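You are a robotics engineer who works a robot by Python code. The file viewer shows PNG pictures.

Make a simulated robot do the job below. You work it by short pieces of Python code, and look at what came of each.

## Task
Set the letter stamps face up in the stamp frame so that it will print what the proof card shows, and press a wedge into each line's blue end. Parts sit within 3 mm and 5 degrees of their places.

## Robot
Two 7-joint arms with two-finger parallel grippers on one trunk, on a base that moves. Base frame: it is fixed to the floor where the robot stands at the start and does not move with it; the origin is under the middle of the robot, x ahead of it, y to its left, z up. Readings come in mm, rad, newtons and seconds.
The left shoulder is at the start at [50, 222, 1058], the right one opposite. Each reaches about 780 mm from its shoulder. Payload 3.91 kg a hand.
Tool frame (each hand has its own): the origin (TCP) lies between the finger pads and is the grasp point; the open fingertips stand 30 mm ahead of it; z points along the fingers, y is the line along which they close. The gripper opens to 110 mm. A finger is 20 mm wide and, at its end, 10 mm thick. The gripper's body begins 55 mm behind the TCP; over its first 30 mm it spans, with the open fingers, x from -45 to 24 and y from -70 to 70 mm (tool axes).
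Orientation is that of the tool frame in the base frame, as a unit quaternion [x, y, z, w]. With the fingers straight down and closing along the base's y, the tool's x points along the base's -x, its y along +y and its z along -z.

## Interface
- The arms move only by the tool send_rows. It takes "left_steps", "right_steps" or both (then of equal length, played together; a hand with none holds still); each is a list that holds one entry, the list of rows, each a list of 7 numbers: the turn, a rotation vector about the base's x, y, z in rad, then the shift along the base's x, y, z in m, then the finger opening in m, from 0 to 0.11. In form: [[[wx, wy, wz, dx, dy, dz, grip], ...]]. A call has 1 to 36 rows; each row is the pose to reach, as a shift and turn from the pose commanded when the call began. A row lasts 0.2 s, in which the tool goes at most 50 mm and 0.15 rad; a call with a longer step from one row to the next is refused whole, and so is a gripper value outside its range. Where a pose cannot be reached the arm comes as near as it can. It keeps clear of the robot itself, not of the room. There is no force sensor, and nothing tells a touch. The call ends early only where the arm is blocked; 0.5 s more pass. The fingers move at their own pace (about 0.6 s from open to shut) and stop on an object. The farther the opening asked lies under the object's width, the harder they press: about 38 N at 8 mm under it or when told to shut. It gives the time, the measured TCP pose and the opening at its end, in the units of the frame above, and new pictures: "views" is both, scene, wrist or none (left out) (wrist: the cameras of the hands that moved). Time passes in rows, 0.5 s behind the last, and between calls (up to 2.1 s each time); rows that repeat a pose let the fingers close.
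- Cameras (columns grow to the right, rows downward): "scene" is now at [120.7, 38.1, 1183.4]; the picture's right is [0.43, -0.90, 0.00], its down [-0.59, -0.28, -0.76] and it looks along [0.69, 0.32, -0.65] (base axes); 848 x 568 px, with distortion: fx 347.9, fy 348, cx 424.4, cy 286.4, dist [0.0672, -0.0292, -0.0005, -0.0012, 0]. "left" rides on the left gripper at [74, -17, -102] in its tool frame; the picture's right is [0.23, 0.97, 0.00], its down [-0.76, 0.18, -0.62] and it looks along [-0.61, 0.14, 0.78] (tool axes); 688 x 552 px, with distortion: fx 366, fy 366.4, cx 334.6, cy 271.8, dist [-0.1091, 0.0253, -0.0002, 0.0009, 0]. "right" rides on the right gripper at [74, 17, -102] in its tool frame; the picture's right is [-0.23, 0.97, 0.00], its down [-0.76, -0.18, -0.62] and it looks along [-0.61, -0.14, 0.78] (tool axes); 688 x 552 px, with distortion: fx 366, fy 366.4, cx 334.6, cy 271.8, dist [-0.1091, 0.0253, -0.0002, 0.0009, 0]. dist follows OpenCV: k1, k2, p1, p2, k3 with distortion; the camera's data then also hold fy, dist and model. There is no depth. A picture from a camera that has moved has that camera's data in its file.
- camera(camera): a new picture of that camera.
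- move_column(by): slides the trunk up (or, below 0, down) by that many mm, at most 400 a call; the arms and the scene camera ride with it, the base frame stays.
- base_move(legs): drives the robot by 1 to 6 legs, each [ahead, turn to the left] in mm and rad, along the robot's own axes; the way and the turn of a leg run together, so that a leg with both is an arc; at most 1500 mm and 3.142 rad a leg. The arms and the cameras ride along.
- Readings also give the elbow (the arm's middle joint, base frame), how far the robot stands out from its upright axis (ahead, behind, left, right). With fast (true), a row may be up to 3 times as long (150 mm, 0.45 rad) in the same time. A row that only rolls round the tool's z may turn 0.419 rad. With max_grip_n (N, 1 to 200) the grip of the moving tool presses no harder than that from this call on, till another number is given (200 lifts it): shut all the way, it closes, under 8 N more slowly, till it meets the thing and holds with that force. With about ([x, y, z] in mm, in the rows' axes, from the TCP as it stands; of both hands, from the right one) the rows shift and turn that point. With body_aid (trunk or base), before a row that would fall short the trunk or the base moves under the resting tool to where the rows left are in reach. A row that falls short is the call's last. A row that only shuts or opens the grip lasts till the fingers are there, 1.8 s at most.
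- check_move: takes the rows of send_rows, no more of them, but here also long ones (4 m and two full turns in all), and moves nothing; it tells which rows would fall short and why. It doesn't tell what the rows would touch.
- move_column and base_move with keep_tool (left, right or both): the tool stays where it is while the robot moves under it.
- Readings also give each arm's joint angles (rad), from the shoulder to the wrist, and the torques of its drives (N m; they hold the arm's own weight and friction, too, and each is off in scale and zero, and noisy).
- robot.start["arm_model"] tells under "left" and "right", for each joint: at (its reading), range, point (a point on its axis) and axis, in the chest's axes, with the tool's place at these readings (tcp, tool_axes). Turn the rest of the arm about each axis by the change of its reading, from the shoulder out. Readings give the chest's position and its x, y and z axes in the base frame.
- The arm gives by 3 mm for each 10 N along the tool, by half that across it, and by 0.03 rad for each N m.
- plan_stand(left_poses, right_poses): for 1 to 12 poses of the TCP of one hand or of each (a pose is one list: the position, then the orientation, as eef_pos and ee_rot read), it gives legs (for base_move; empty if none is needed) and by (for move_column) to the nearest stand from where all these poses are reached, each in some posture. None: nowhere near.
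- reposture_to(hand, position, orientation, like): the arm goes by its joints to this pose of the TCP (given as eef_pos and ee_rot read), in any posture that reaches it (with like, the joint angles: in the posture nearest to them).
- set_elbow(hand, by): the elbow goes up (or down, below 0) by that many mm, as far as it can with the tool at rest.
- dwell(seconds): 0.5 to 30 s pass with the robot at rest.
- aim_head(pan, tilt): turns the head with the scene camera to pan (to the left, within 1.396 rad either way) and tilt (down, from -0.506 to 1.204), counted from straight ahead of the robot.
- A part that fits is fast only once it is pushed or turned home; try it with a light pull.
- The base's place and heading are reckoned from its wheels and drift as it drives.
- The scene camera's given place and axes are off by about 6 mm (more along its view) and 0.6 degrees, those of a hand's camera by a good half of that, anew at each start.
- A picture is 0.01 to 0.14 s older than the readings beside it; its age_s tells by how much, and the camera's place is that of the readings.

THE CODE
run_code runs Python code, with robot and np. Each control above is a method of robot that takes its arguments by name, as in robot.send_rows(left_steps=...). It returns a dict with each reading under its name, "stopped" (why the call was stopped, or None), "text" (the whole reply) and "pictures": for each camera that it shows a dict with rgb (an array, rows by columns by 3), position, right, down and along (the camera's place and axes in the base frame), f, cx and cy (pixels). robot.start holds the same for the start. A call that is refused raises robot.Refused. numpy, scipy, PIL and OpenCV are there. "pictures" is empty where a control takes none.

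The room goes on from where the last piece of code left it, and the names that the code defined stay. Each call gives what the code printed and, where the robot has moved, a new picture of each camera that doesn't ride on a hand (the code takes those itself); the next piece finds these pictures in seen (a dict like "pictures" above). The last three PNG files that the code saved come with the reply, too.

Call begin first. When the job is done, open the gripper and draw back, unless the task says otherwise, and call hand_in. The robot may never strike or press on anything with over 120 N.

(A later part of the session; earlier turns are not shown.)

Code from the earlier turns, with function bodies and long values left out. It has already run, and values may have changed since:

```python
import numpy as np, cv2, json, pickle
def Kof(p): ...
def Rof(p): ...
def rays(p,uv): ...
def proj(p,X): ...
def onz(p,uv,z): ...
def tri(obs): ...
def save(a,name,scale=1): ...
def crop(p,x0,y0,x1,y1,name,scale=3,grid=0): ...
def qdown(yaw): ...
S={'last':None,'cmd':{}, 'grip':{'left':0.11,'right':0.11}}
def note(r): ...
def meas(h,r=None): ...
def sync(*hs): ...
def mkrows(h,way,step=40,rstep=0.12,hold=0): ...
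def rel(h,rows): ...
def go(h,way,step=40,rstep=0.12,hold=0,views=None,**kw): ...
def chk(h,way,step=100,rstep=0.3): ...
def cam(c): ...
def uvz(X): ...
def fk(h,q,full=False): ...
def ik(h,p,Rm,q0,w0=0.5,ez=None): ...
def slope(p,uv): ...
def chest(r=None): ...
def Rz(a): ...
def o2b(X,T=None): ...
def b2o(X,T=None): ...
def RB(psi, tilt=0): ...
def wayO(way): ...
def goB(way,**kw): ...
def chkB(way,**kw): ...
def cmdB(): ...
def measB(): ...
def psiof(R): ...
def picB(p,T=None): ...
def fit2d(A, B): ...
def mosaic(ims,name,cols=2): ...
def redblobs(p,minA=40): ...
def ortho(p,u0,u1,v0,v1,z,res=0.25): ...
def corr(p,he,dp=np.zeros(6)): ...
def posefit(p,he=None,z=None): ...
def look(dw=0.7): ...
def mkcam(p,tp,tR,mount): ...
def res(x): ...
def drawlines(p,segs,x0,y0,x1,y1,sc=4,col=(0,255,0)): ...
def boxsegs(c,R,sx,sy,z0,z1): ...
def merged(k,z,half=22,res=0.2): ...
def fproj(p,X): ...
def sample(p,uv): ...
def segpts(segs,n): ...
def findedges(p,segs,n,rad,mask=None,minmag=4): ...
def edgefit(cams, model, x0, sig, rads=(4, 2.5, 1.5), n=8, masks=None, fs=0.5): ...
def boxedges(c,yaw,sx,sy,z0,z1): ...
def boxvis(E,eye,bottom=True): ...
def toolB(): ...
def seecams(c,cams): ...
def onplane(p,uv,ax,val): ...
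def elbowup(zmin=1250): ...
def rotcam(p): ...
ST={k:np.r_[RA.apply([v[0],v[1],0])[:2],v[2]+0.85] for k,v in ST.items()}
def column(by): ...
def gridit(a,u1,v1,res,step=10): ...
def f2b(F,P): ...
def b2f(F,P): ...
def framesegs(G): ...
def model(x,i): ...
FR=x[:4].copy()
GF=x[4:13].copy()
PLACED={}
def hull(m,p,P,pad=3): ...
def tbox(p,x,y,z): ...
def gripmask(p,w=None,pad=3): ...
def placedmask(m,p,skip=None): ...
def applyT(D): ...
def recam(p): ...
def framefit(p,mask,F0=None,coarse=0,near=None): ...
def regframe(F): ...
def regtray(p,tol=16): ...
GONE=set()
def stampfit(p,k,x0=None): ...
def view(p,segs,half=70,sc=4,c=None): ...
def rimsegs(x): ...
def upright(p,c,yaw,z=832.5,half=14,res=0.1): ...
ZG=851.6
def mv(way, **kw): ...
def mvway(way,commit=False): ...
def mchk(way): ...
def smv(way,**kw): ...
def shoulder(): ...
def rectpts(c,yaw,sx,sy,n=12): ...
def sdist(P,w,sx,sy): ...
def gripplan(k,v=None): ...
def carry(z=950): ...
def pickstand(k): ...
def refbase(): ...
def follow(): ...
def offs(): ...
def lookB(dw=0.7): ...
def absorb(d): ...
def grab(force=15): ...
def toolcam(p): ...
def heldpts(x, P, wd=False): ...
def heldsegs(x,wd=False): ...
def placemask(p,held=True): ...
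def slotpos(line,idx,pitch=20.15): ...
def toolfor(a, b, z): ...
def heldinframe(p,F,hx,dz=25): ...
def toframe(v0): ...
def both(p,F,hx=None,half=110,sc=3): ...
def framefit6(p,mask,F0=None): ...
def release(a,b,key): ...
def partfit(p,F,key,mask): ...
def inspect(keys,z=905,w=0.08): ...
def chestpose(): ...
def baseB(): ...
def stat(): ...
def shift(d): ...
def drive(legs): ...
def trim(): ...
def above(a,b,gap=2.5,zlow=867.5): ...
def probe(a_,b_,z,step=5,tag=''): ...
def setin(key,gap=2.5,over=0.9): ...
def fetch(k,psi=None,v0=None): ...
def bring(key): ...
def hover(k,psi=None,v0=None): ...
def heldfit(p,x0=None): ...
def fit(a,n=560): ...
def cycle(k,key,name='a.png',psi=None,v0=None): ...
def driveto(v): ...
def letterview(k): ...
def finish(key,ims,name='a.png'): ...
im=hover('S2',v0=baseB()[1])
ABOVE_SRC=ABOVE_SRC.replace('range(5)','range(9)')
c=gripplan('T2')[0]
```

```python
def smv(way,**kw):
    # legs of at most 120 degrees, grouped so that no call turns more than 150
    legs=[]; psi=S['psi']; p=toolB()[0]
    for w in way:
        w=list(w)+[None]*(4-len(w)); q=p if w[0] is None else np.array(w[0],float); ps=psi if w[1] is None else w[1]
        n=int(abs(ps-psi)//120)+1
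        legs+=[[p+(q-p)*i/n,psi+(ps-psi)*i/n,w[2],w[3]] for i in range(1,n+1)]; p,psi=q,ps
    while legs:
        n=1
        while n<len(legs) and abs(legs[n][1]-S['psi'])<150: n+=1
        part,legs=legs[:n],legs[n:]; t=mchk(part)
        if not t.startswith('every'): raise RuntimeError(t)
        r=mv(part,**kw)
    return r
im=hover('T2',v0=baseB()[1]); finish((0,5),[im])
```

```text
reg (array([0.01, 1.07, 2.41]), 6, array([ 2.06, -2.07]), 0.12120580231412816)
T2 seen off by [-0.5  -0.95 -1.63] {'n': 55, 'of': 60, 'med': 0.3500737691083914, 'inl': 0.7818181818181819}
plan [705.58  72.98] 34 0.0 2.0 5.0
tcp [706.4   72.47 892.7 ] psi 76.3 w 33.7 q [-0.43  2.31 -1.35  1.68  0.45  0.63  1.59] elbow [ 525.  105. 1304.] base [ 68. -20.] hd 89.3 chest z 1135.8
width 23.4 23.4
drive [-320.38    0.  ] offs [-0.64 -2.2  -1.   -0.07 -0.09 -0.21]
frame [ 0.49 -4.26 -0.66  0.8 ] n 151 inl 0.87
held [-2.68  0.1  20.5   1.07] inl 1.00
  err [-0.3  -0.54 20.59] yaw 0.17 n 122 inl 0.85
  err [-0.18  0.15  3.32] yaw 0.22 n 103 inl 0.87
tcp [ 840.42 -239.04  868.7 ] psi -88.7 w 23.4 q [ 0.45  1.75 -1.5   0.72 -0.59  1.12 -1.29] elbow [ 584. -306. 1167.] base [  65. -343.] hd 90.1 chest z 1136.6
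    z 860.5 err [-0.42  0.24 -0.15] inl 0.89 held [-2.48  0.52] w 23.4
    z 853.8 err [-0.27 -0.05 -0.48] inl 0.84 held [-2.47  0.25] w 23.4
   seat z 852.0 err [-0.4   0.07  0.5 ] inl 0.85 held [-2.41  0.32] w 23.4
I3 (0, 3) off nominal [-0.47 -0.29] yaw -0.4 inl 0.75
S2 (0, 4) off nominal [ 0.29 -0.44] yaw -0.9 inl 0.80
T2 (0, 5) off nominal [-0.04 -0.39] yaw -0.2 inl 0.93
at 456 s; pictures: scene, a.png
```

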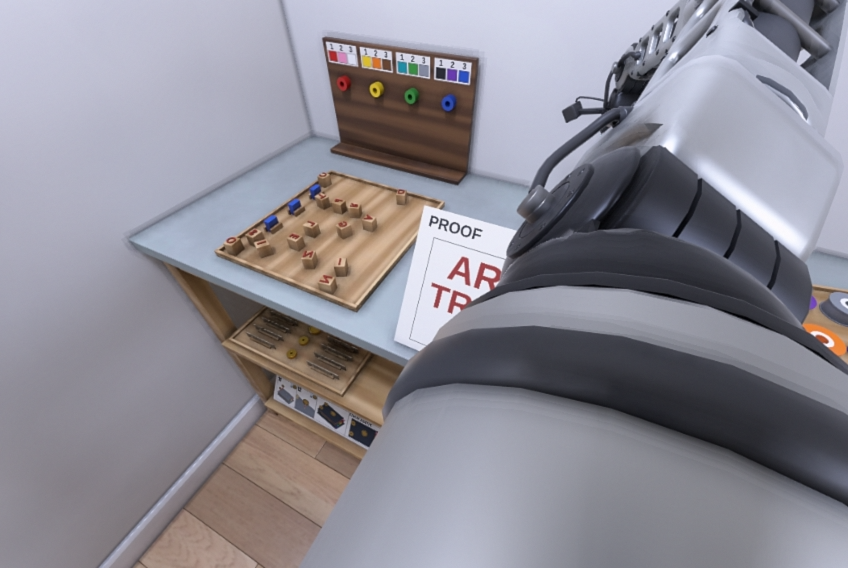

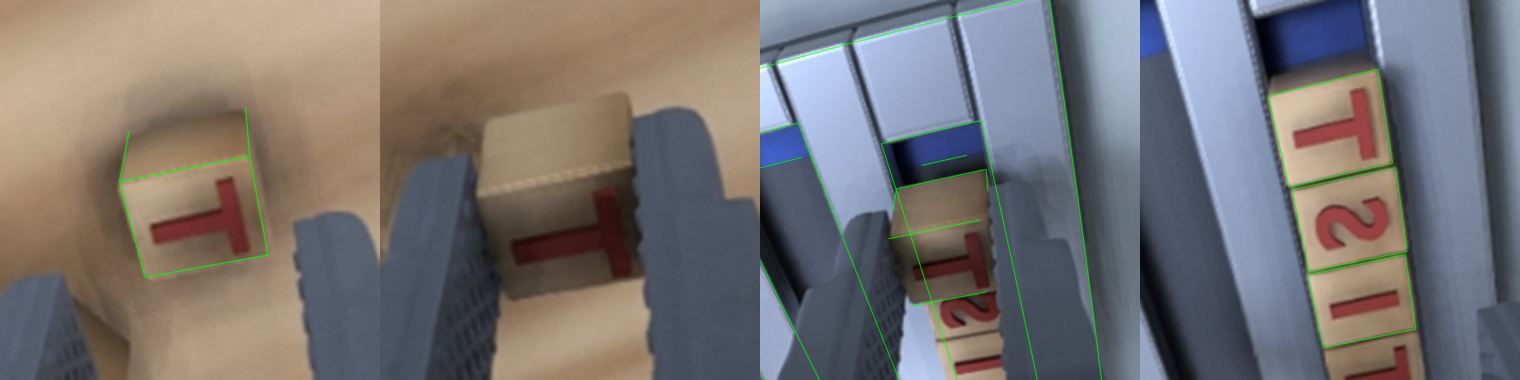

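```python
for k in ['T1','R1','A1','D','I2','N2','G','C','O','I1']: print(k,gripplan(k))
cycle('T1',(1,0))
```

```text
T1 (array([657.84, 246.52]), 32, np.float64(0.0), 2.0, np.float64(4.0))
R1 (array([660.69, 162.82]), 29, np.float64(0.5), 1.0, np.float64(1.664010480499389))
A1 (array([635.4 , 109.97]), 34, np.float64(0.0), 2.0, np.float64(5.0))
D (array([751.7 ,  98.41]), 34, np.float64(0.0), 2.0, np.float64(5.0))
I2 (array([494.99,  84.18]), 34, np.float64(0.0), 2.0, np.float64(5.0))
N2 (array([450.76,  76.37]), 34, np.float64(0.0), 2.0, np.float64(5.0))
G (array([591.57, 145.18]), 34, np.float64(0.0), 2.0, np.float64(5.0))
C (array([732.76, 302.73]), 34, np.float64(0.0), 2.0, np.float64(5.0))
O (array([453.25, 301.1 ]), 34, np.float64(0.0), 4.0, np.float64(3.6037813953620144))
I1 (array([474.64, 244.53]), 34, np.float64(0.0), 2.0, np.float64(5.0))
===== T1 (1, 0)
drive [378.27   0.  ] offs [ 0.34  1.11 -0.3   0.25 -0.05 -0.03]
reg (array([0.01, 6.59, 3.68]), 6, array([ 8.54, -2.85]), 0.13079935822252745)
T1 seen off by [ 1.25 -0.19  0.15] {'n': 58, 'of': 60, 'med': 0.34440234303925105, 'inl': 0.8793103448275862}
plan [657.84 246.52] 32 0.0 2.0 4.0
tcp [656.39 246.39 893.1 ] psi 165.5 w 31.9 q [-0.4   2.39 -0.98  1.77 -0.07  0.53  0.72] elbow [ 508.  175. 1324.] base [69. 38.] hd 89.5 chest z 1136.2
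width 23.5 23.5
drive [-488.73    0.  ] offs [-0.57 -3.13  1.8  -0.09  0.07 -0.25]
frame [ 2.93 -1.88 -0.46  0.11] n 110 inl 0.90
held [-2.13  0.1  20.5  -1.56] inl 1.00
  err [ 0.11 -0.87 20.56] yaw -0.05 n 68 inl 0.94
  err [-1.   -1.3   3.48] yaw 0.01 n 69 inl 0.81
  err [ 0.43 -0.49  3.77] yaw -0.01 n 68 inl 0.82
  err [-0.25 -0.79  3.64] yaw 0.01 n 69 inl 0.80
  err [-0.33 -0.71  3.48] yaw 0.03 n 68 inl 0.78
  err [-0.05 -0.28  3.47] yaw 0.02 n 69 inl 0.80
tcp [ 801.23 -353.17  867.  ] psi -88.6 w 23.5 q [ 0.43  1.93 -1.52  1.08 -0.59  0.95 -1.2 ] elbow [ 573. -438. 1214.] base [  65. -452.] hd 90.0 chest z 1135.3
    z 860.5 err [ 0.21 -0.47  0.2 ] inl 0.78 held [-2.65 -0.15] w 23.5
    z 853.8 err [ 0.01 -0.31  0.09] inl 0.78 held [-2.59  0.18] w 23.5
   seat z 852.0 err [0.11 1.13 1.8 ] inl 0.80 held [-2.58  0.27] w 23.5
T1 (1, 0) off nominal [-0.11  0.25] yaw -0.1 inl 1.00
at 503 s; pictures: scene, a.png
```

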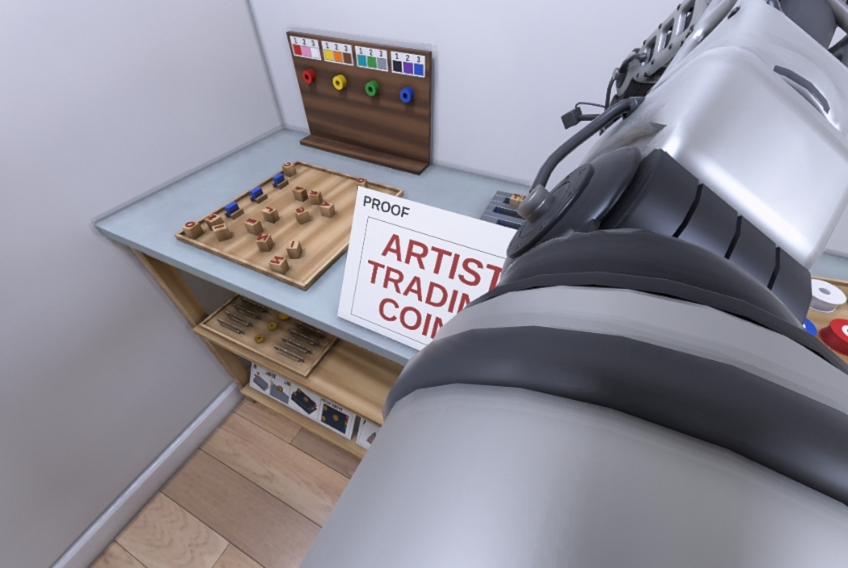

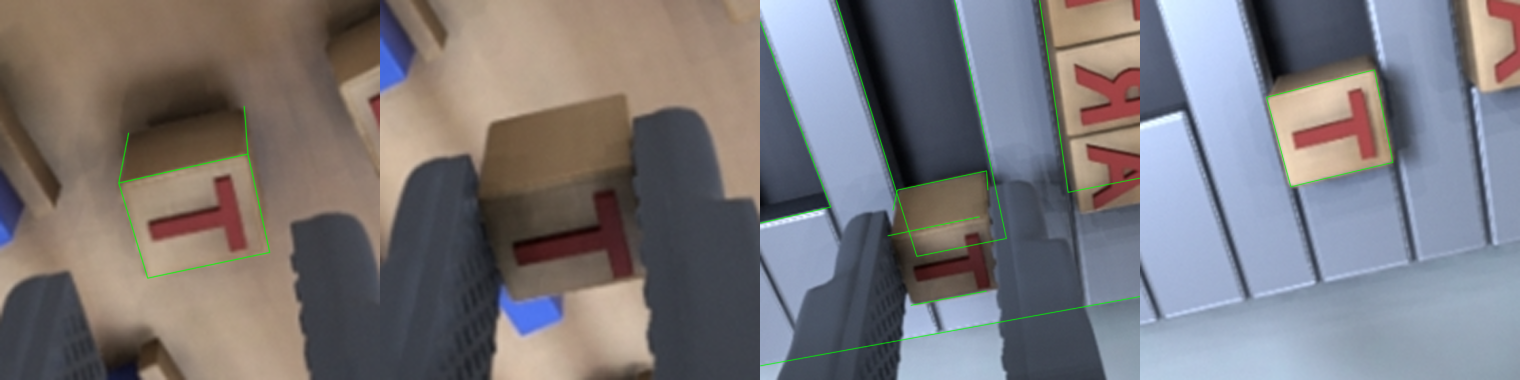

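```python
def fine():
    k,c,ps,w=S['pick']; up=RB(ps).apply([0,1,0])[:2]
    for it in range(5):
        mv([([c[0],c[1],876],ps,None,10),([c[0],c[1],867],ps,None,5)]); p=lookB(); y,info,sg=stampfit(p,k); e=(y-ST[k])
        print('  fine',e,'along closing line %.2f'%(e[:2]@up),info['inl'],S['last']['right_width'])
        if abs(e[:2]@up)<0.35: break
        applyT(np.r_[0,-0.8*e[:2]])
    return view(p,sg)
def grab(force=15):
    k,c,ps,w=S['pick']
    smv(([([c[0],c[1],870],ps,w/1000,15)] if toolB()[0][2]>871 else [])+[([c[0],c[1],ZG],ps,None,6)],hold=1)
    p=lookB(0.5); e=offs()
    if e[2]>3.2: save(p['rgb'],'a.png'); mv([([c[0],c[1],880],ps)]); raise RuntimeError('held up %s'%e)
    S['pre']=p
    mv([(None,None,0.0)],hold=2,max_grip_n=force); wd=S['last']['right_width']
    S['shut']=lookB(0.5)
    mv([([c[0],c[1],875],ps,None,8),([c[0],c[1],920],ps,None,25)])
    p=lookB(); print('width',wd,S['last']['right_width'])
    if not 21<S['last']['right_width']<25: save(p['rgb'],'a.png'); raise RuntimeError('bad grip')
    GONE.add(k); S['held']=k
    return p
def leave():
    p0=toolB()[0]; smv([([p0[0],p0[1],950],None,0.07),(carry(),-90)]); elbowup(1220)
leave(); im=hover('R1'); im2=fine(); mosaic([im,im2],'a.png')
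```

```text
drive [412.53   0.  ] offs [ 0.61  0.96  0.7  -0.09  0.07 -0.24]
reg (array([ 0.  ,  4.51, -0.01]), 4, array([ 5.29, -2.67]), 0.18847499543597568)
R1 seen off by [ 1.17 -0.28  1.8 ] {'n': 56, 'of': 60, 'med': 0.1773620098501213, 'inl': 0.9285714285714286}
plan [660.69 162.82] 29 0.5 1.0 1.7
tcp [658.59 161.65 894.1 ] psi -163.3 w 28.6 q [-0.28  2.33 -1.    1.77 -0.27  0.55  0.32] elbow [ 516.   71. 1319.] base [ 68. -41.] hd 89.7 chest z 1135.8
  fine [-0.59 -0.29  0.74] along closing line 0.10 0.5636363636363636 28.6
at 515 s; pictures: scene, a.png
```

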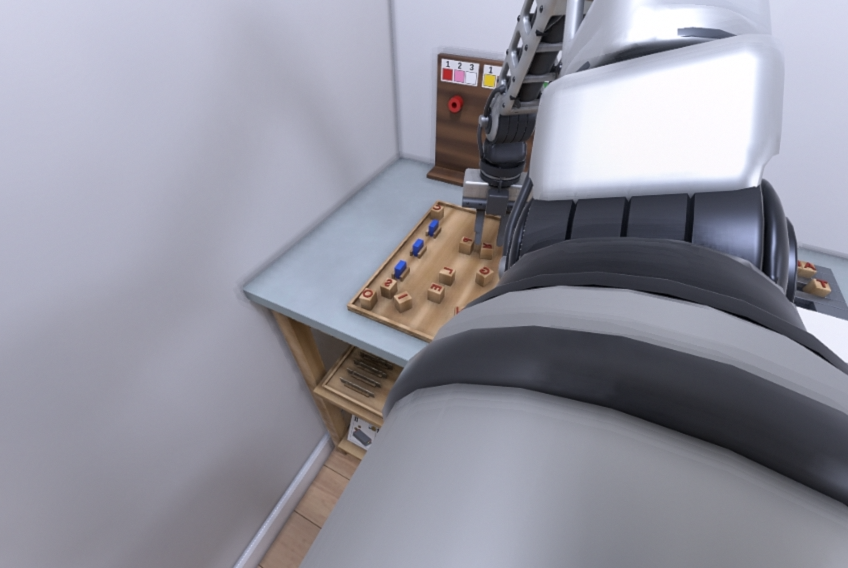

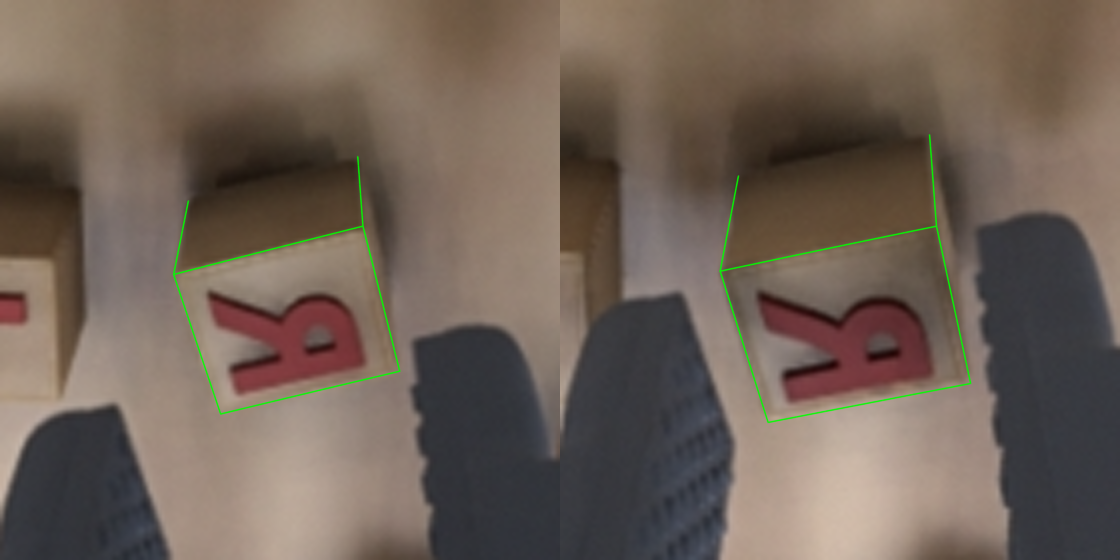

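```python
finish((1,1),[im2])
```

```text
width 23.2 23.2
drive [-390.27    0.  ] offs [-1.07 -0.81  0.4  -0.16 -0.02 -0.16]
frame [ 2.53 10.88  0.26  0.04] n 91 inl 0.90
held [-2.1   0.1  20.5   1.36] inl 1.00
  err [ 0.18  0.35 20.67] yaw -0.28 n 74 inl 0.88
  err [-0.12  0.3   3.6 ] yaw -0.41 n 72 inl 0.85
tcp [ 799.25 -331.05  868.1 ] psi -88.7 w 23.2 q [ 0.35  1.91 -1.43  1.08 -0.61  0.95 -1.17] elbow [ 573. -421. 1211.] base [  63. -440.] hd 89.4 chest z 1136.3
    z 860.5 err [-0.06  0.33  0.14] inl 0.80 held [-1.7  -0.15] w 23.2
    z 853.8 err [-0.09  0.25  0.24] inl 0.79 held [-1.68  0.11] w 23.2
   seat z 852.0 err [ 0.22 -0.03  1.58] inl 0.77 held [-1.68  0.08] w 23.2
T1 (1, 0) off nominal [0.07 0.28] yaw -0.1 inl 0.94
R1 (1, 1) off nominal [ 0.07 -0.39] yaw 0.1 inl 1.00
at 541 s; pictures: scene, a.png
```

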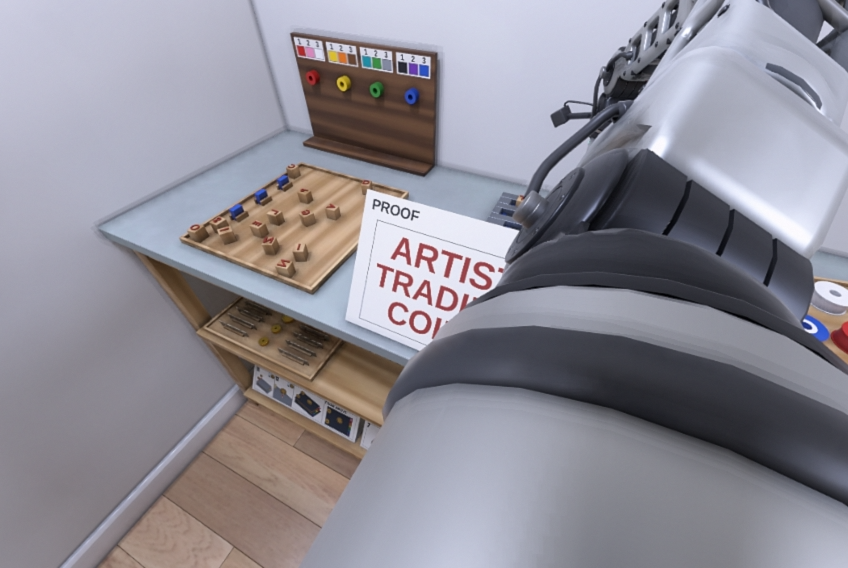

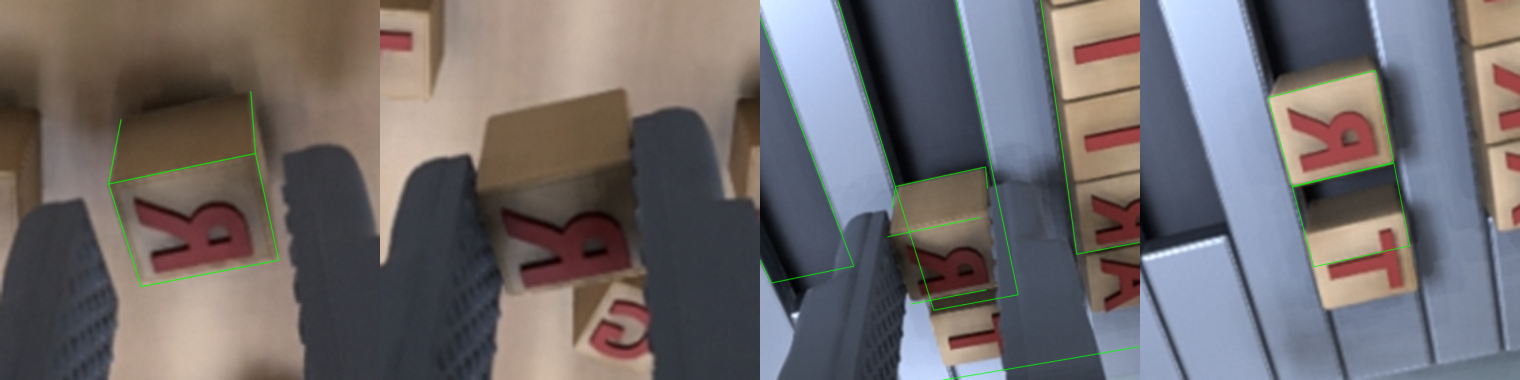

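```python
P=f2b(FR,[0,-15,0]); smv([([P[0],P[1],950],-90+FR[2],0.11)])
p=lookB(); m=placemask(p,False)
save(drawlines(p,f2b(FR,framesegs(GF)),130,0,560,340,2.5 and 3),'a.png')
for dv in (0,-5,-10):
    F,info=framefit(p,m,FR+[0,dv,0,0]); print(F-FR,info)
```

```text
[-0.65  0.75 -0.21 -0.53] {'n': 95, 'of': 250, 'med': 0.19107676687161093, 'inl': 0.8736842105263158}
[-0.51 -5.22 -0.19 -0.34] {'n': 100, 'of': 250, 'med': 0.17467822405278544, 'inl': 0.9}
[ -0.49 -11.24  -0.2   -1.05] {'n': 133, 'of': 250, 'med': 0.22258419980579477, 'inl': 0.9172932330827067}
at 543 s; pictures: scene, a.png
```

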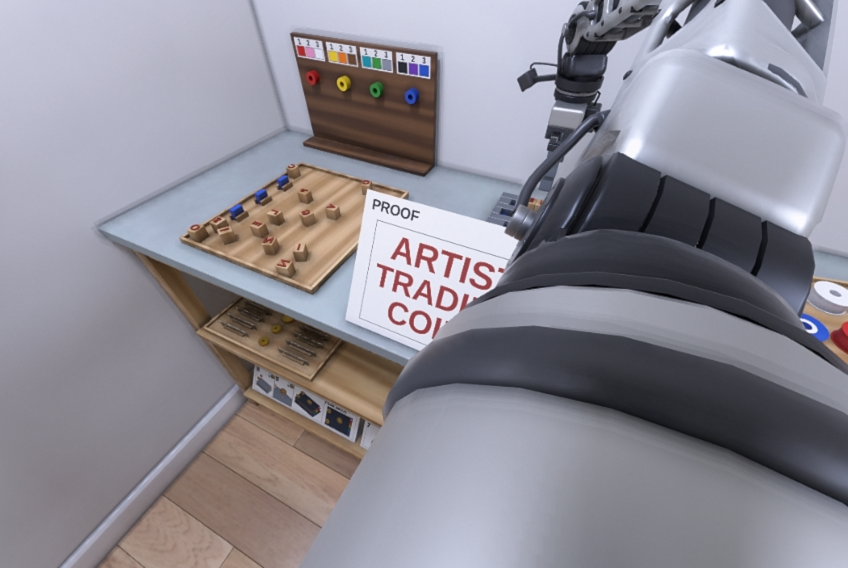

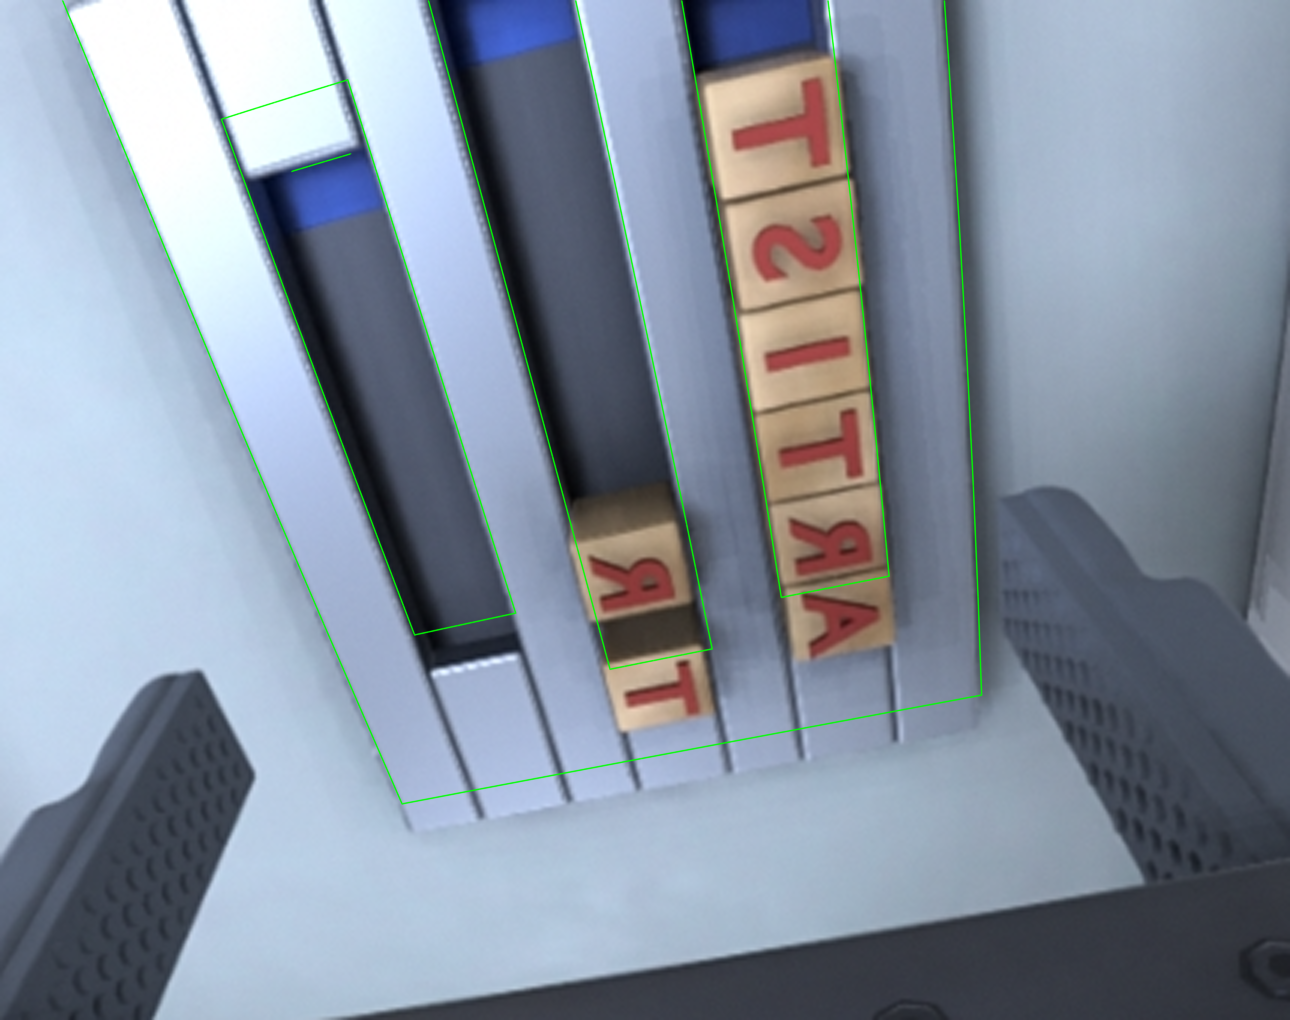

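```python
def lettersinframe(p,F,m):
    out=[]
    for b_ in redblobs(p,30):
        if m[b_[:,1],b_[:,0]].any(): continue
        q=b2f(F,onz(p,b_,F[3]+15.3))[:,:2]; lo,hi=np.percentile(q,[2,98],axis=0)
        if hi[0]-lo[0]>11 and (hi-lo).max()<21: out.append((lo+hi)/2)
    return np.array(out).reshape(-1,2)
def findframe(p,held=True):
    m=gripmask(p)
    if held: hull(m,p,tbox(p,(-15,11),(-12,12),(18,47)),3)
    C=lettersinframe(p,FR,m); LP=np.array([v[1:] for v in PLACED.values() if v[0][0]!='W']); best=(-1,None)
    for c in C:
        for l_ in LP:
            t=c-l_
            if abs(t[1])>15 or abs(t[0])>18: continue
            d=np.linalg.norm((C-t)[:,None]-LP,axis=-1).min(1); sc=np.exp(-(d/3)**2).sum()-0.02*np.linalg.norm(t)
            if sc>best[0]: best=(sc,t)
    d=(C-best[1])[:,None]-LP; j=np.linalg.norm(d,axis=-1).argmin(1); e=d[np.arange(len(C)),j]; ok=np.linalg.norm(e,axis=1)<4
    F0=np.r_[f2b(FR,np.r_[best[1]+np.median(e[ok],0),0])[:2],FR[2:]]
    F,info=framefit(p,placemask(p,held),F0,coarse=1.5); info['letters']=(int(ok.sum()),len(C)); info['vs letters']=(F-F0)[:2]
    if abs(F[1]-F0[1])>2.2 or ok.sum()<4: save(drawlines(p,f2b(F,framesegs(GF)),100,0,600,350,2),'a.png'); raise RuntimeError('letters and edges disagree %s'%info)
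    return F,info
ABOVE_SRC=ABOVE_SRC.replace("F,info=framefit(p,placemask(p),coarse=15); print('frame',F-FR,'n',info['n'],'inl %.2f'%info['inl'])","F,info=findframe(p); print('frame',F-FR,'n',info['n'],'inl %.2f'%info['inl'],info['letters'],info['vs letters'])").replace("[a*0.6,np.clip(b,-10,30),0]); smv([([P[0],P[1],935],ps)])","[a*0.4,22,0]); smv([([P[0],P[1],945],ps)])")
exec(ABOVE_SRC)
P=f2b(FR,[0,12,0]); smv([([P[0],P[1],945],-90+FR[2],0.11)]); p=lookB()
F,info=framefit(p,placemask(p,False),FR+[0,-11,0,0]); print(F-FR,info); regframe(F); p=recam(p)
a,b=slotpos(1,1); PLACED[(1,1)]=('R1',a,b+11)
F,info=findframe(p,False); print(F-FR,info); regframe(F); p=recam(p)
print(lettersinframe(p,FR,gripmask(p))); print([slotpos(*k) for k in PLACED])
x,i2,sg=partfit(p,FR,(1,1),gripmask(p)); print(x,i2)
save(drawlines(p,np.concatenate([f2b(FR,framesegs(GF)),sg]),130,0,560,340,3),'a.png')
```

```text
[ -0.2  -11.33  -0.25  -1.4 ] {'n': 150, 'of': 250, 'med': 0.21313436534040048, 'inl': 0.8666666666666667}
[ 0.   -0.   -0.01 -1.4 ] {'n': 162, 'of': 250, 'med': 0.19991838076483742, 'inl': 0.8765432098765432, 'letters': (8, 8), 'vs letters': array([-0.11, -0.13])}
[[ 44.32  43.52]
 [ 44.35  23.59]
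 [ 43.77   3.78]
 [ 43.92 -16.17]
 [ 43.94 -37.49]
 [  0.53 -36.62]
 [ 44.03 -56.33]
 [  0.78 -65.92]]
[array([ 44.07, -56.98]), array([ 44.07, -36.83]), array([ 44.07, -16.68]), array([44.07,  3.47]), array([44.07, 23.62]), array([44.07, 43.77]), array([  0.  , -67.09]), array([  0.  , -46.94])]
[  0.37 -35.32   0.45  14.  ] {'n': 40, 'of': 40, 'med': 0.10161341065649951, 'inl': 1.0}
at 544 s; pictures: scene, a.png
```

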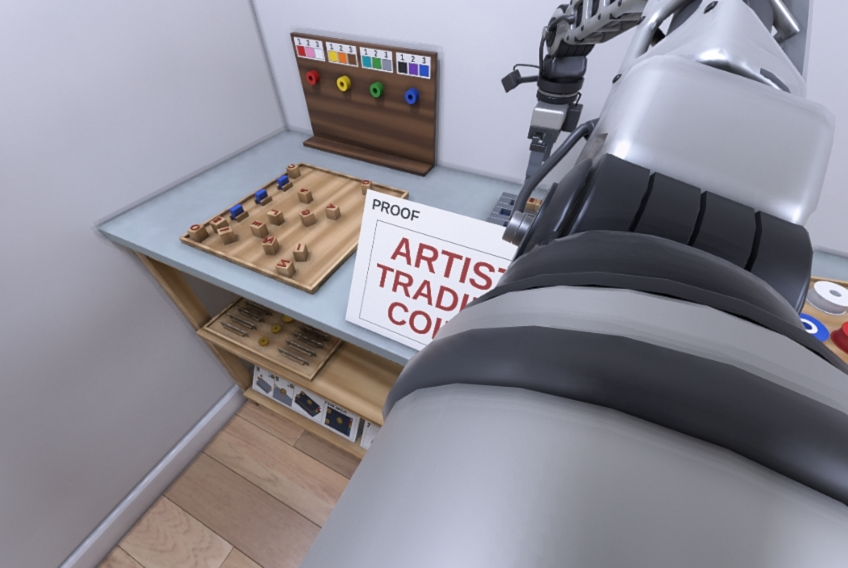

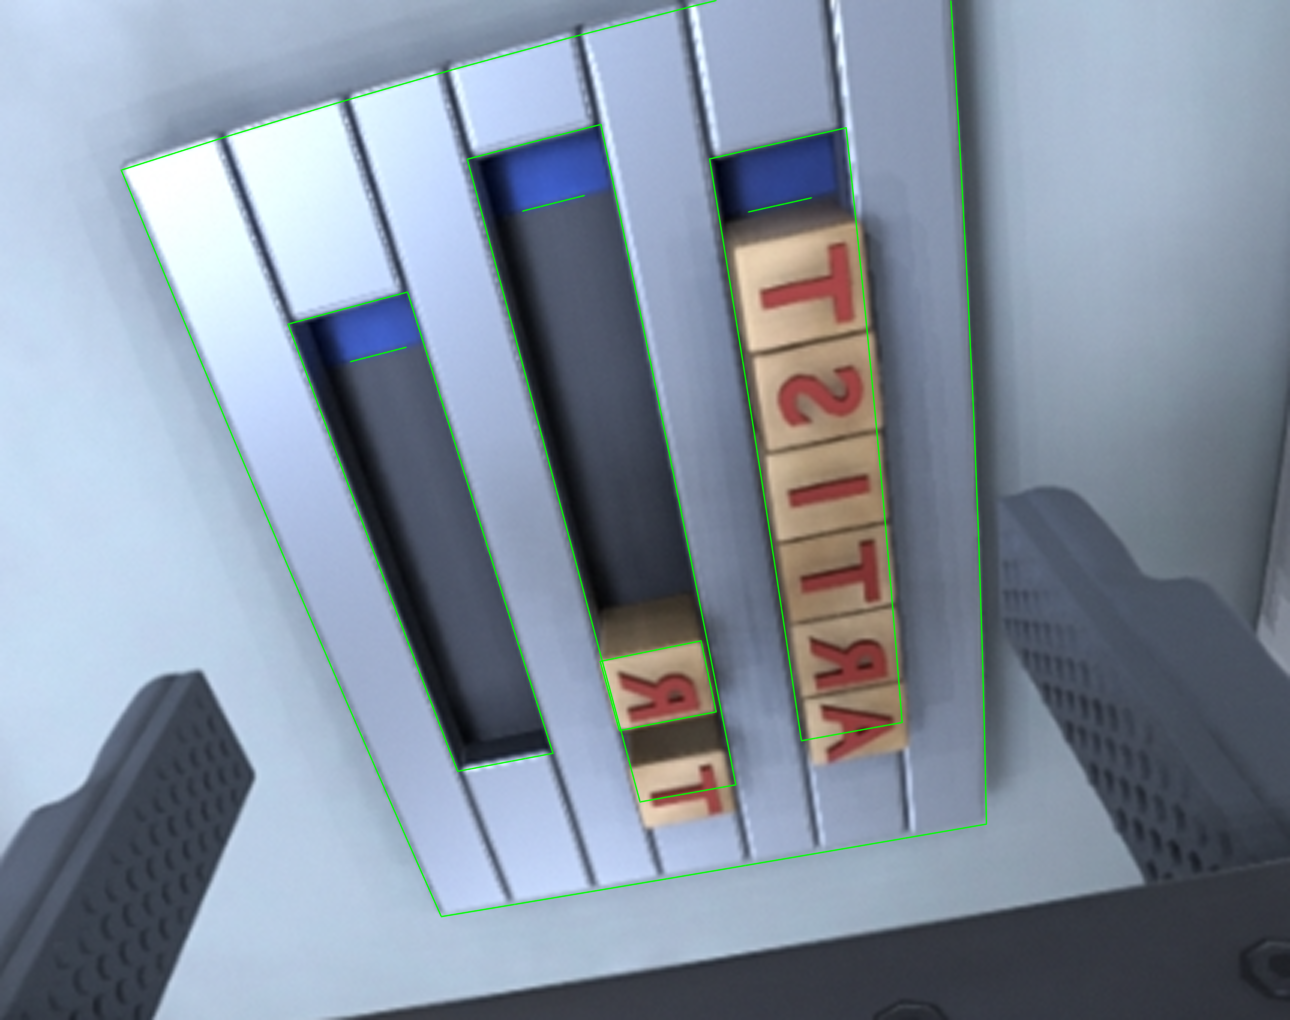

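```python
shift(np.array([0,0,-(F[3]-FR[3]+0.25)*0.8,0,0,0]))
S['hx']=np.array([-2,0.1,20.5,0]); ps=-90+FR[2]; b1=-35.4; PLACED[(1,1)]=('R1',a,b1)
smv([(toolfor(a,b1,885),ps,0.032)],max_grip_n=200); p=lookB(); F,info=framefit(p,placemask(p,False)); x,i2,sg=partfit(p,F,(1,1),gripmask(p)); print(F-FR,x,i2,S['last']['right_width'])
X=f2b(F,[x[0],x[1],0]); applyT(np.r_[0,(f2b(FR,[x[0],x[1],0])-X)[:2]]); b1=x[1]
assert abs(S['last']['right_width']-32)<1
mv([(toolfor(a,b1,868),ps,None,8),(toolfor(a,b1,852.8),ps,None,5)],hold=1); p=lookB(); print(offs()); im=view(p,np.zeros((0,2,3)),70,4,c=(330,215))
mv([(None,None,0.0)],hold=2,max_grip_n=15); print(S['last']['right_width'])
S['held']='R1'; del PLACED[(1,1)]
mv([(toolfor(a,b1,854),ps,None,2)]); p=lookB(); S['hx']=heldfit(p)[0]; print(S['hx'])
mv([(toolfor(a,b+1,854),None,None,3),(toolfor(a,b-0.9,854),None,None,1.5)],hold=1)
p,F,e,hx=probe(a,b-0.5,852.2,2,'seat'); release(a,b,(1,1))
def inspect(keys,z=905,w=0.08):
    nm,a,b=PLACED[keys[-1]]; P=f2b(FR,[min(a,30)-8,b-38,0]); p0=toolB()[0]
    smv([([p0[0],p0[1],890],None),([P[0],P[1],z],-90+FR[2],w)])
    p=lookB(); F,info=framefit(p,placemask(p,False)); out=[]; m=gripmask(p); C=lettersinframe(p,F,m); bad=False
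    for k in keys:
        x,i2,sg=partfit(p,F,k,m); out.append(sg); d=C-slotpos(*k); d=d[np.linalg.norm(d,axis=1).argmin()]
        print(PLACED[k][0],k,'off nominal',x[:2]-slotpos(*k),'yaw %.1f'%x[2],'letter',d); bad|=np.linalg.norm(d)>2
    S['insp']=(p,F); im=view(p,np.concatenate(out),90,4,c=fproj(p,out[-1]).mean((0,1))+[0,30])
    if bad: save(im,'c.png'); raise RuntimeError('a letter is off its place')
    return im
mosaic([im,fit(inspect([(1,0),(1,1)]))],'a.png')
```

```text
[ 1.27 -1.02 -0.19  0.15] [ -0.   -35.74   0.36  14.02] {'n': 39, 'of': 40, 'med': 0.16984810808402634, 'inl': 0.9743589743589743} 31.9
[-0.6  -0.42 -0.9   0.23  0.12  0.14]
23.4
[-1.69  0.1  20.5  -0.46]
   seat z 852.2 err [ 0.31 -0.05  0.83] inl 0.78 held [-1.57 -0.07] w 23.4
T1 (1, 0) off nominal [-0.05  0.03] yaw -0.1 letter [0.43 0.02]
R1 (1, 1) off nominal [0.08 0.11] yaw -0.2 letter [ 0.28 -1.02]
at 557 s; pictures: scene, a.png
```

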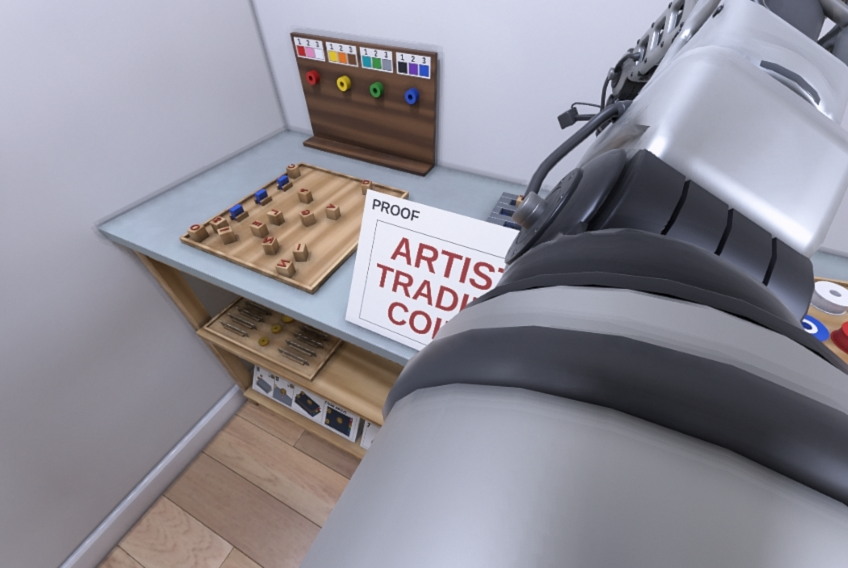

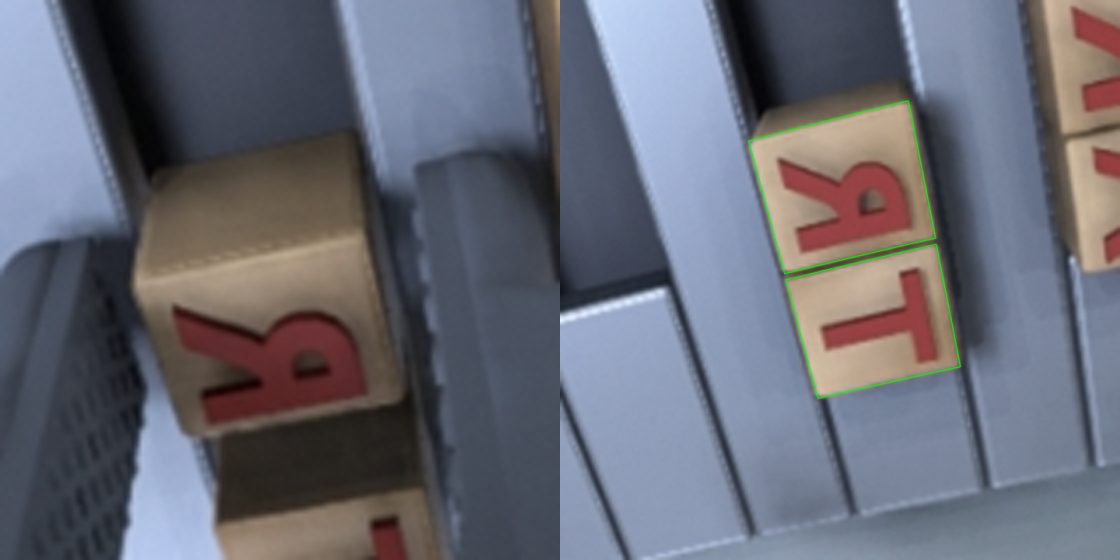

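```python
cycle('A1',(1,2))
```

```text
===== A1 (1, 2)
drive [286.22   0.  ] offs [-1.34 -0.84 -0.3  -0.    0.    0.  ]
reg (array([ 0.01,  7.85, -0.24]), 3, array([ 8.71, -3.68]), 0.21500359106504563)
A1 seen off by [ 0.12 -0.14 -0.02] {'n': 57, 'of': 60, 'med': 0.14557482671982305, 'inl': 0.9649122807017544}
plan [635.4  109.97] 34 0.0 2.0 5.0
tcp [635.93 109.28 892.1 ] psi -177.0 w 34.0 q [-0.4   2.36 -0.8   1.76 -0.34  0.56  0.76] elbow [ 516.   -7. 1316.] base [  70. -144.] hd 89.3 chest z 1135.2
width 23.2 23.2
drive [-267.52    0.  ] offs [ 1.31 -1.33 -0.9   0.14  0.18 -0.21]
frame [ 5.33 -2.41  0.08  1.45] n 131 inl 0.80 (4, 4) [-0.28  1.16]
held [-2.21  0.1  20.5   1.56] inl 1.00
  err [ 1.08  1.63 21.65] yaw -0.51 n 91 inl 0.87
  err [-0.14  0.09  4.06] yaw -0.29 n 82 inl 0.84
tcp [ 799.46 -311.73  869.4 ] psi -89.3 w 23.2 q [ 0.49  1.92 -1.52  1.09 -0.68  0.96 -1.15] elbow [ 571. -404. 1210.] base [  63. -404.] hd 89.0 chest z 1135.9
    z 860.5 err [-0.15 -0.22  0.23] inl 0.85 held [-1.8   0.03] w 23.2
    z 853.8 err [ 0.04 -0.19  0.33] inl 0.85 held [-1.81  0.15] w 23.2
   seat z 852.0 err [0.17 0.71 0.77] inl 0.79 held [-1.75  0.21] w 23.2
T1 (1, 0) off nominal [-0.13  0.03] yaw -0.1 letter [0.22 0.01]
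R1 (1, 1) off nominal [-0.11 -0.22] yaw -0.3 letter [ 0.13 -1.13]
A1 (1, 2) off nominal [ 0.03 -0.07] yaw 0.1 letter [-0.21 -0.11]
at 594 s; pictures: scene, a.png
```

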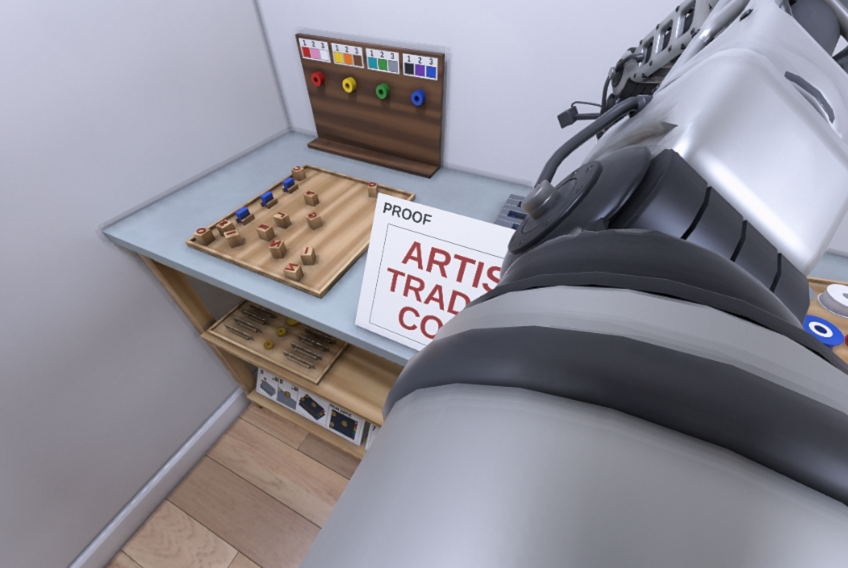

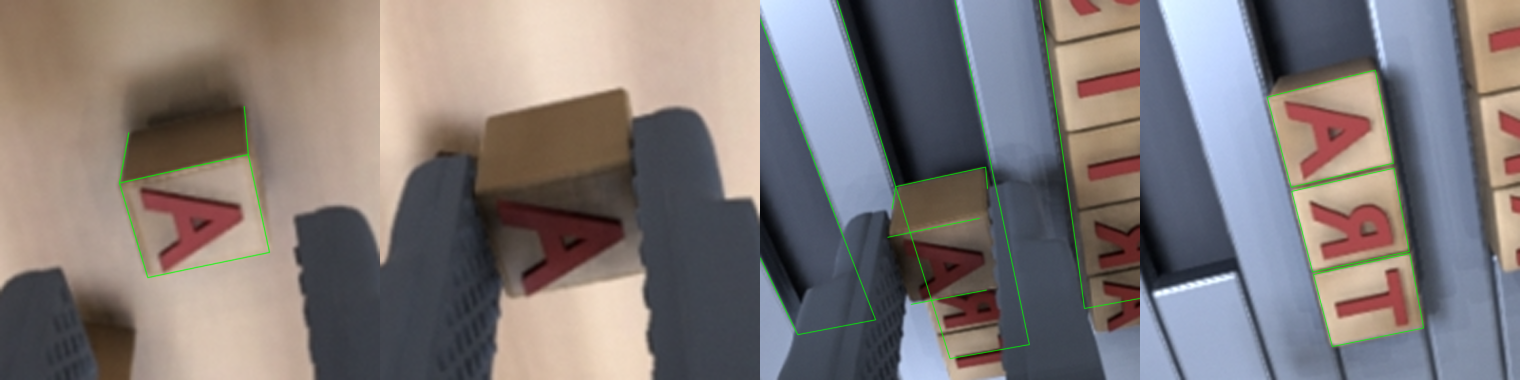

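```python
import inspect as _i
def findframe(p,held=True):
    m=gripmask(p)
    if held: hull(m,p,tbox(p,(-15,11),(-12,12),(18,47)),3)
    C=lettersinframe(p,FR,m); LP=np.array([v[1:] for v in PLACED.values() if v[0][0]!='W']); best=(-1,None)
    for c in C:
        for l_ in LP:
            t=c-l_
            if abs(t[1])>12 or abs(t[0])>18: continue
            d=np.linalg.norm((C-t)[:,None]-LP,axis=-1).min(1); sc=np.exp(-(d/3)**2).sum()-0.02*np.linalg.norm(t)
            if sc>best[0]: best=(sc,t)
    d=(C-best[1])[:,None]-LP; j=np.linalg.norm(d,axis=-1).argmin(1); e=d[np.arange(len(C)),j]; ok=np.linalg.norm(e,axis=1)<4
    F0=np.r_[f2b(FR,np.r_[best[1]+np.median(e[ok],0),0])[:2],FR[2:]]
    F,info=framefit(p,placemask(p,held),F0,coarse=1.5); info['letters']=(int(ok.sum()),len(C)); info['vs letters']=(F-F0)[:2]
    if abs(F[1]-F0[1])>2.8 or ok.sum()<3 or info['n']<70: save(drawlines(p,f2b(F,framesegs(GF)),100,0,600,350,2),'a.png'); raise RuntimeError('letters and edges disagree %s'%info)
    return F,info
cycle('D',(1,3))
```

```text
===== D (1, 3)
drive [344.69   0.  ] offs [ 0.64 -0.27 -1.   -0.07 -0.09 -0.22]
reg (array([ 0.01, -0.15,  3.09]), 3, array([ 0.93, -2.  ]), 0.08498309986418222)
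D seen off by [ 1.2  -0.42 -0.13] {'n': 43, 'of': 60, 'med': 0.1981576121597087, 'inl': 0.8604651162790697}
plan [751.7   98.41] 34 0.0 2.0 5.0
tcp [749.97  99.72 893.3 ] psi 108.7 w 33.9 q [-0.45  2.21 -1.1   1.39  0.09  0.75  1.42] elbow [ 545.   59. 1281.] base [ 67. -58.] hd 88.5 chest z 1135.9
width 23.1 23.1
drive [   0.      0.02 -333.52    0.  ] offs [-0.75  0.42 -0.9   0.09 -0.07 -0.03]
frame [-4.46 -3.29 -0.56  0.56] n 135 inl 0.82 (4, 4) [-0.17  1.01]
held [-2.02  0.1  20.5   2.34] inl 1.00
  err [-0.44  1.09 20.58] yaw -0.59 n 92 inl 0.97
  err [-0.07  0.35  3.9 ] yaw -0.48 n 94 inl 0.89
tcp [ 798.41 -288.69  867.7 ] psi -88.8 w 23.1 q [ 0.46  1.94 -1.52  1.13 -0.64  0.93 -1.15] elbow [ 575. -384. 1220.] base [  69. -394.] hd 90.1 chest z 1136.2
    z 860.5 err [-0.3   0.19 -0.14] inl 0.83 held [-1.46  0.3 ] w 23.1
    z 853.8 err [-0.18  0.04 -0.46] inl 0.88 held [-1.57  0.34] w 23.1
   seat z 852.0 err [0.08 0.27 0.7 ] inl 0.81 held [-1.48  0.52] w 23.1
R1 (1, 1) off nominal [-0.12 -0.37] yaw -0.5 letter [ 0.03 -1.44]
A1 (1, 2) off nominal [-0.01 -0.36] yaw 0.5 letter [-0.18 -0.26]
D (1, 3) off nominal [-0.23 -0.27] yaw 0.1 letter [-0.2  -0.69]
at 636 s; pictures: scene, a.png
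```

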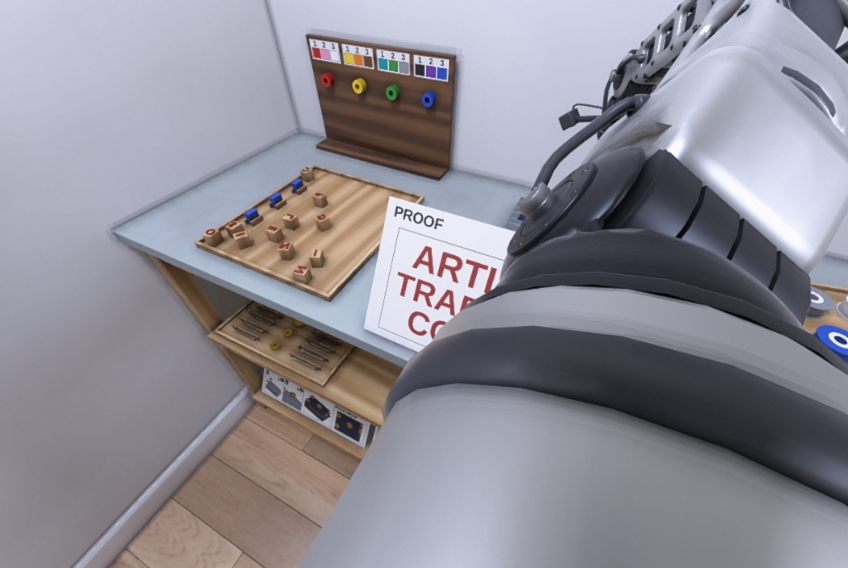

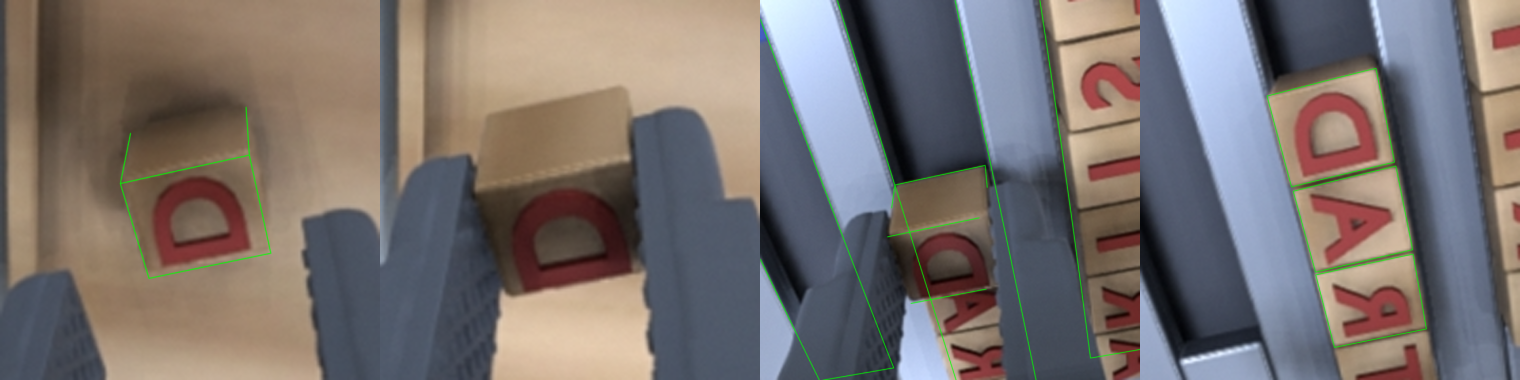

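```python
ABOVE_SRC=ABOVE_SRC.replace('abs(hx[3])>2.5','abs(hx[3])>3.3'); exec(ABOVE_SRC)
cycle('I2',(1,4))
```

```text
===== I2 (1, 4)
drive [194.02   0.  ] offs [ 1.15  0.71 -0.5  -0.23 -0.12  0.08]
reg (array([-0.  ,  0.53, -6.85]), 3, array([ 0.29, -5.7 ]), 0.2464650084379951)
I2 seen off by [-0.88 -0.44 -2.3 ] {'n': 57, 'of': 60, 'med': 0.32028420727007484, 'inl': 0.7894736842105263}
plan [494.99  84.18] 34 0.0 2.0 5.0
tcp [495.55  83.28 892.8 ] psi -61.3 w 33.9 q [-0.23  2.25 -0.48  2.15 -1.21  0.65 -0.2 ] elbow [ 532.  -95. 1307.] base [  72. -203.] hd 90.1 chest z 1135.5
width 23.0 23.0
drive [   0.     -0.03 -168.12    0.  ] offs [ 0.48  0.89 -0.3   0.02 -0.16  0.02]
frame [ 2.4  -2.79 -0.01 -0.48] n 120 inl 0.88 (4, 4) [-0.02  0.4 ]
held [-1.13  0.1  20.5  -0.27] inl 1.00
  err [-0.7  -0.9  20.17] yaw -0.50 n 106 inl 0.89
  err [-0.06 -0.31  2.92] yaw -0.29 n 98 inl 0.92
tcp [ 797.18 -271.45  867.1 ] psi -88.8 w 23.0 q [ 0.45  1.91 -1.46  1.11 -0.7   0.96 -1.12] elbow [ 576. -371. 1209.] base [  64. -375.] hd 88.6 chest z 1136.3
    z 860.5 err [ 0.39  0.07 -1.  ] inl 0.92 held [-0.07 -0.48] w 23.0
Traceback (most recent call last):
  File "code63", line 3, in <module>
    cycle('I2',(1,4))
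    ~~~~~^^^^^^^^^^^^
  File "code48", line 10, in cycle
    ims=fetch(k,psi,v0); ims.append(bring(key)); setin(key)
                                                 ~~~~~^^^^^
RuntimeError: caught on the way in
at 666 s; pictures: scene, a.png
```

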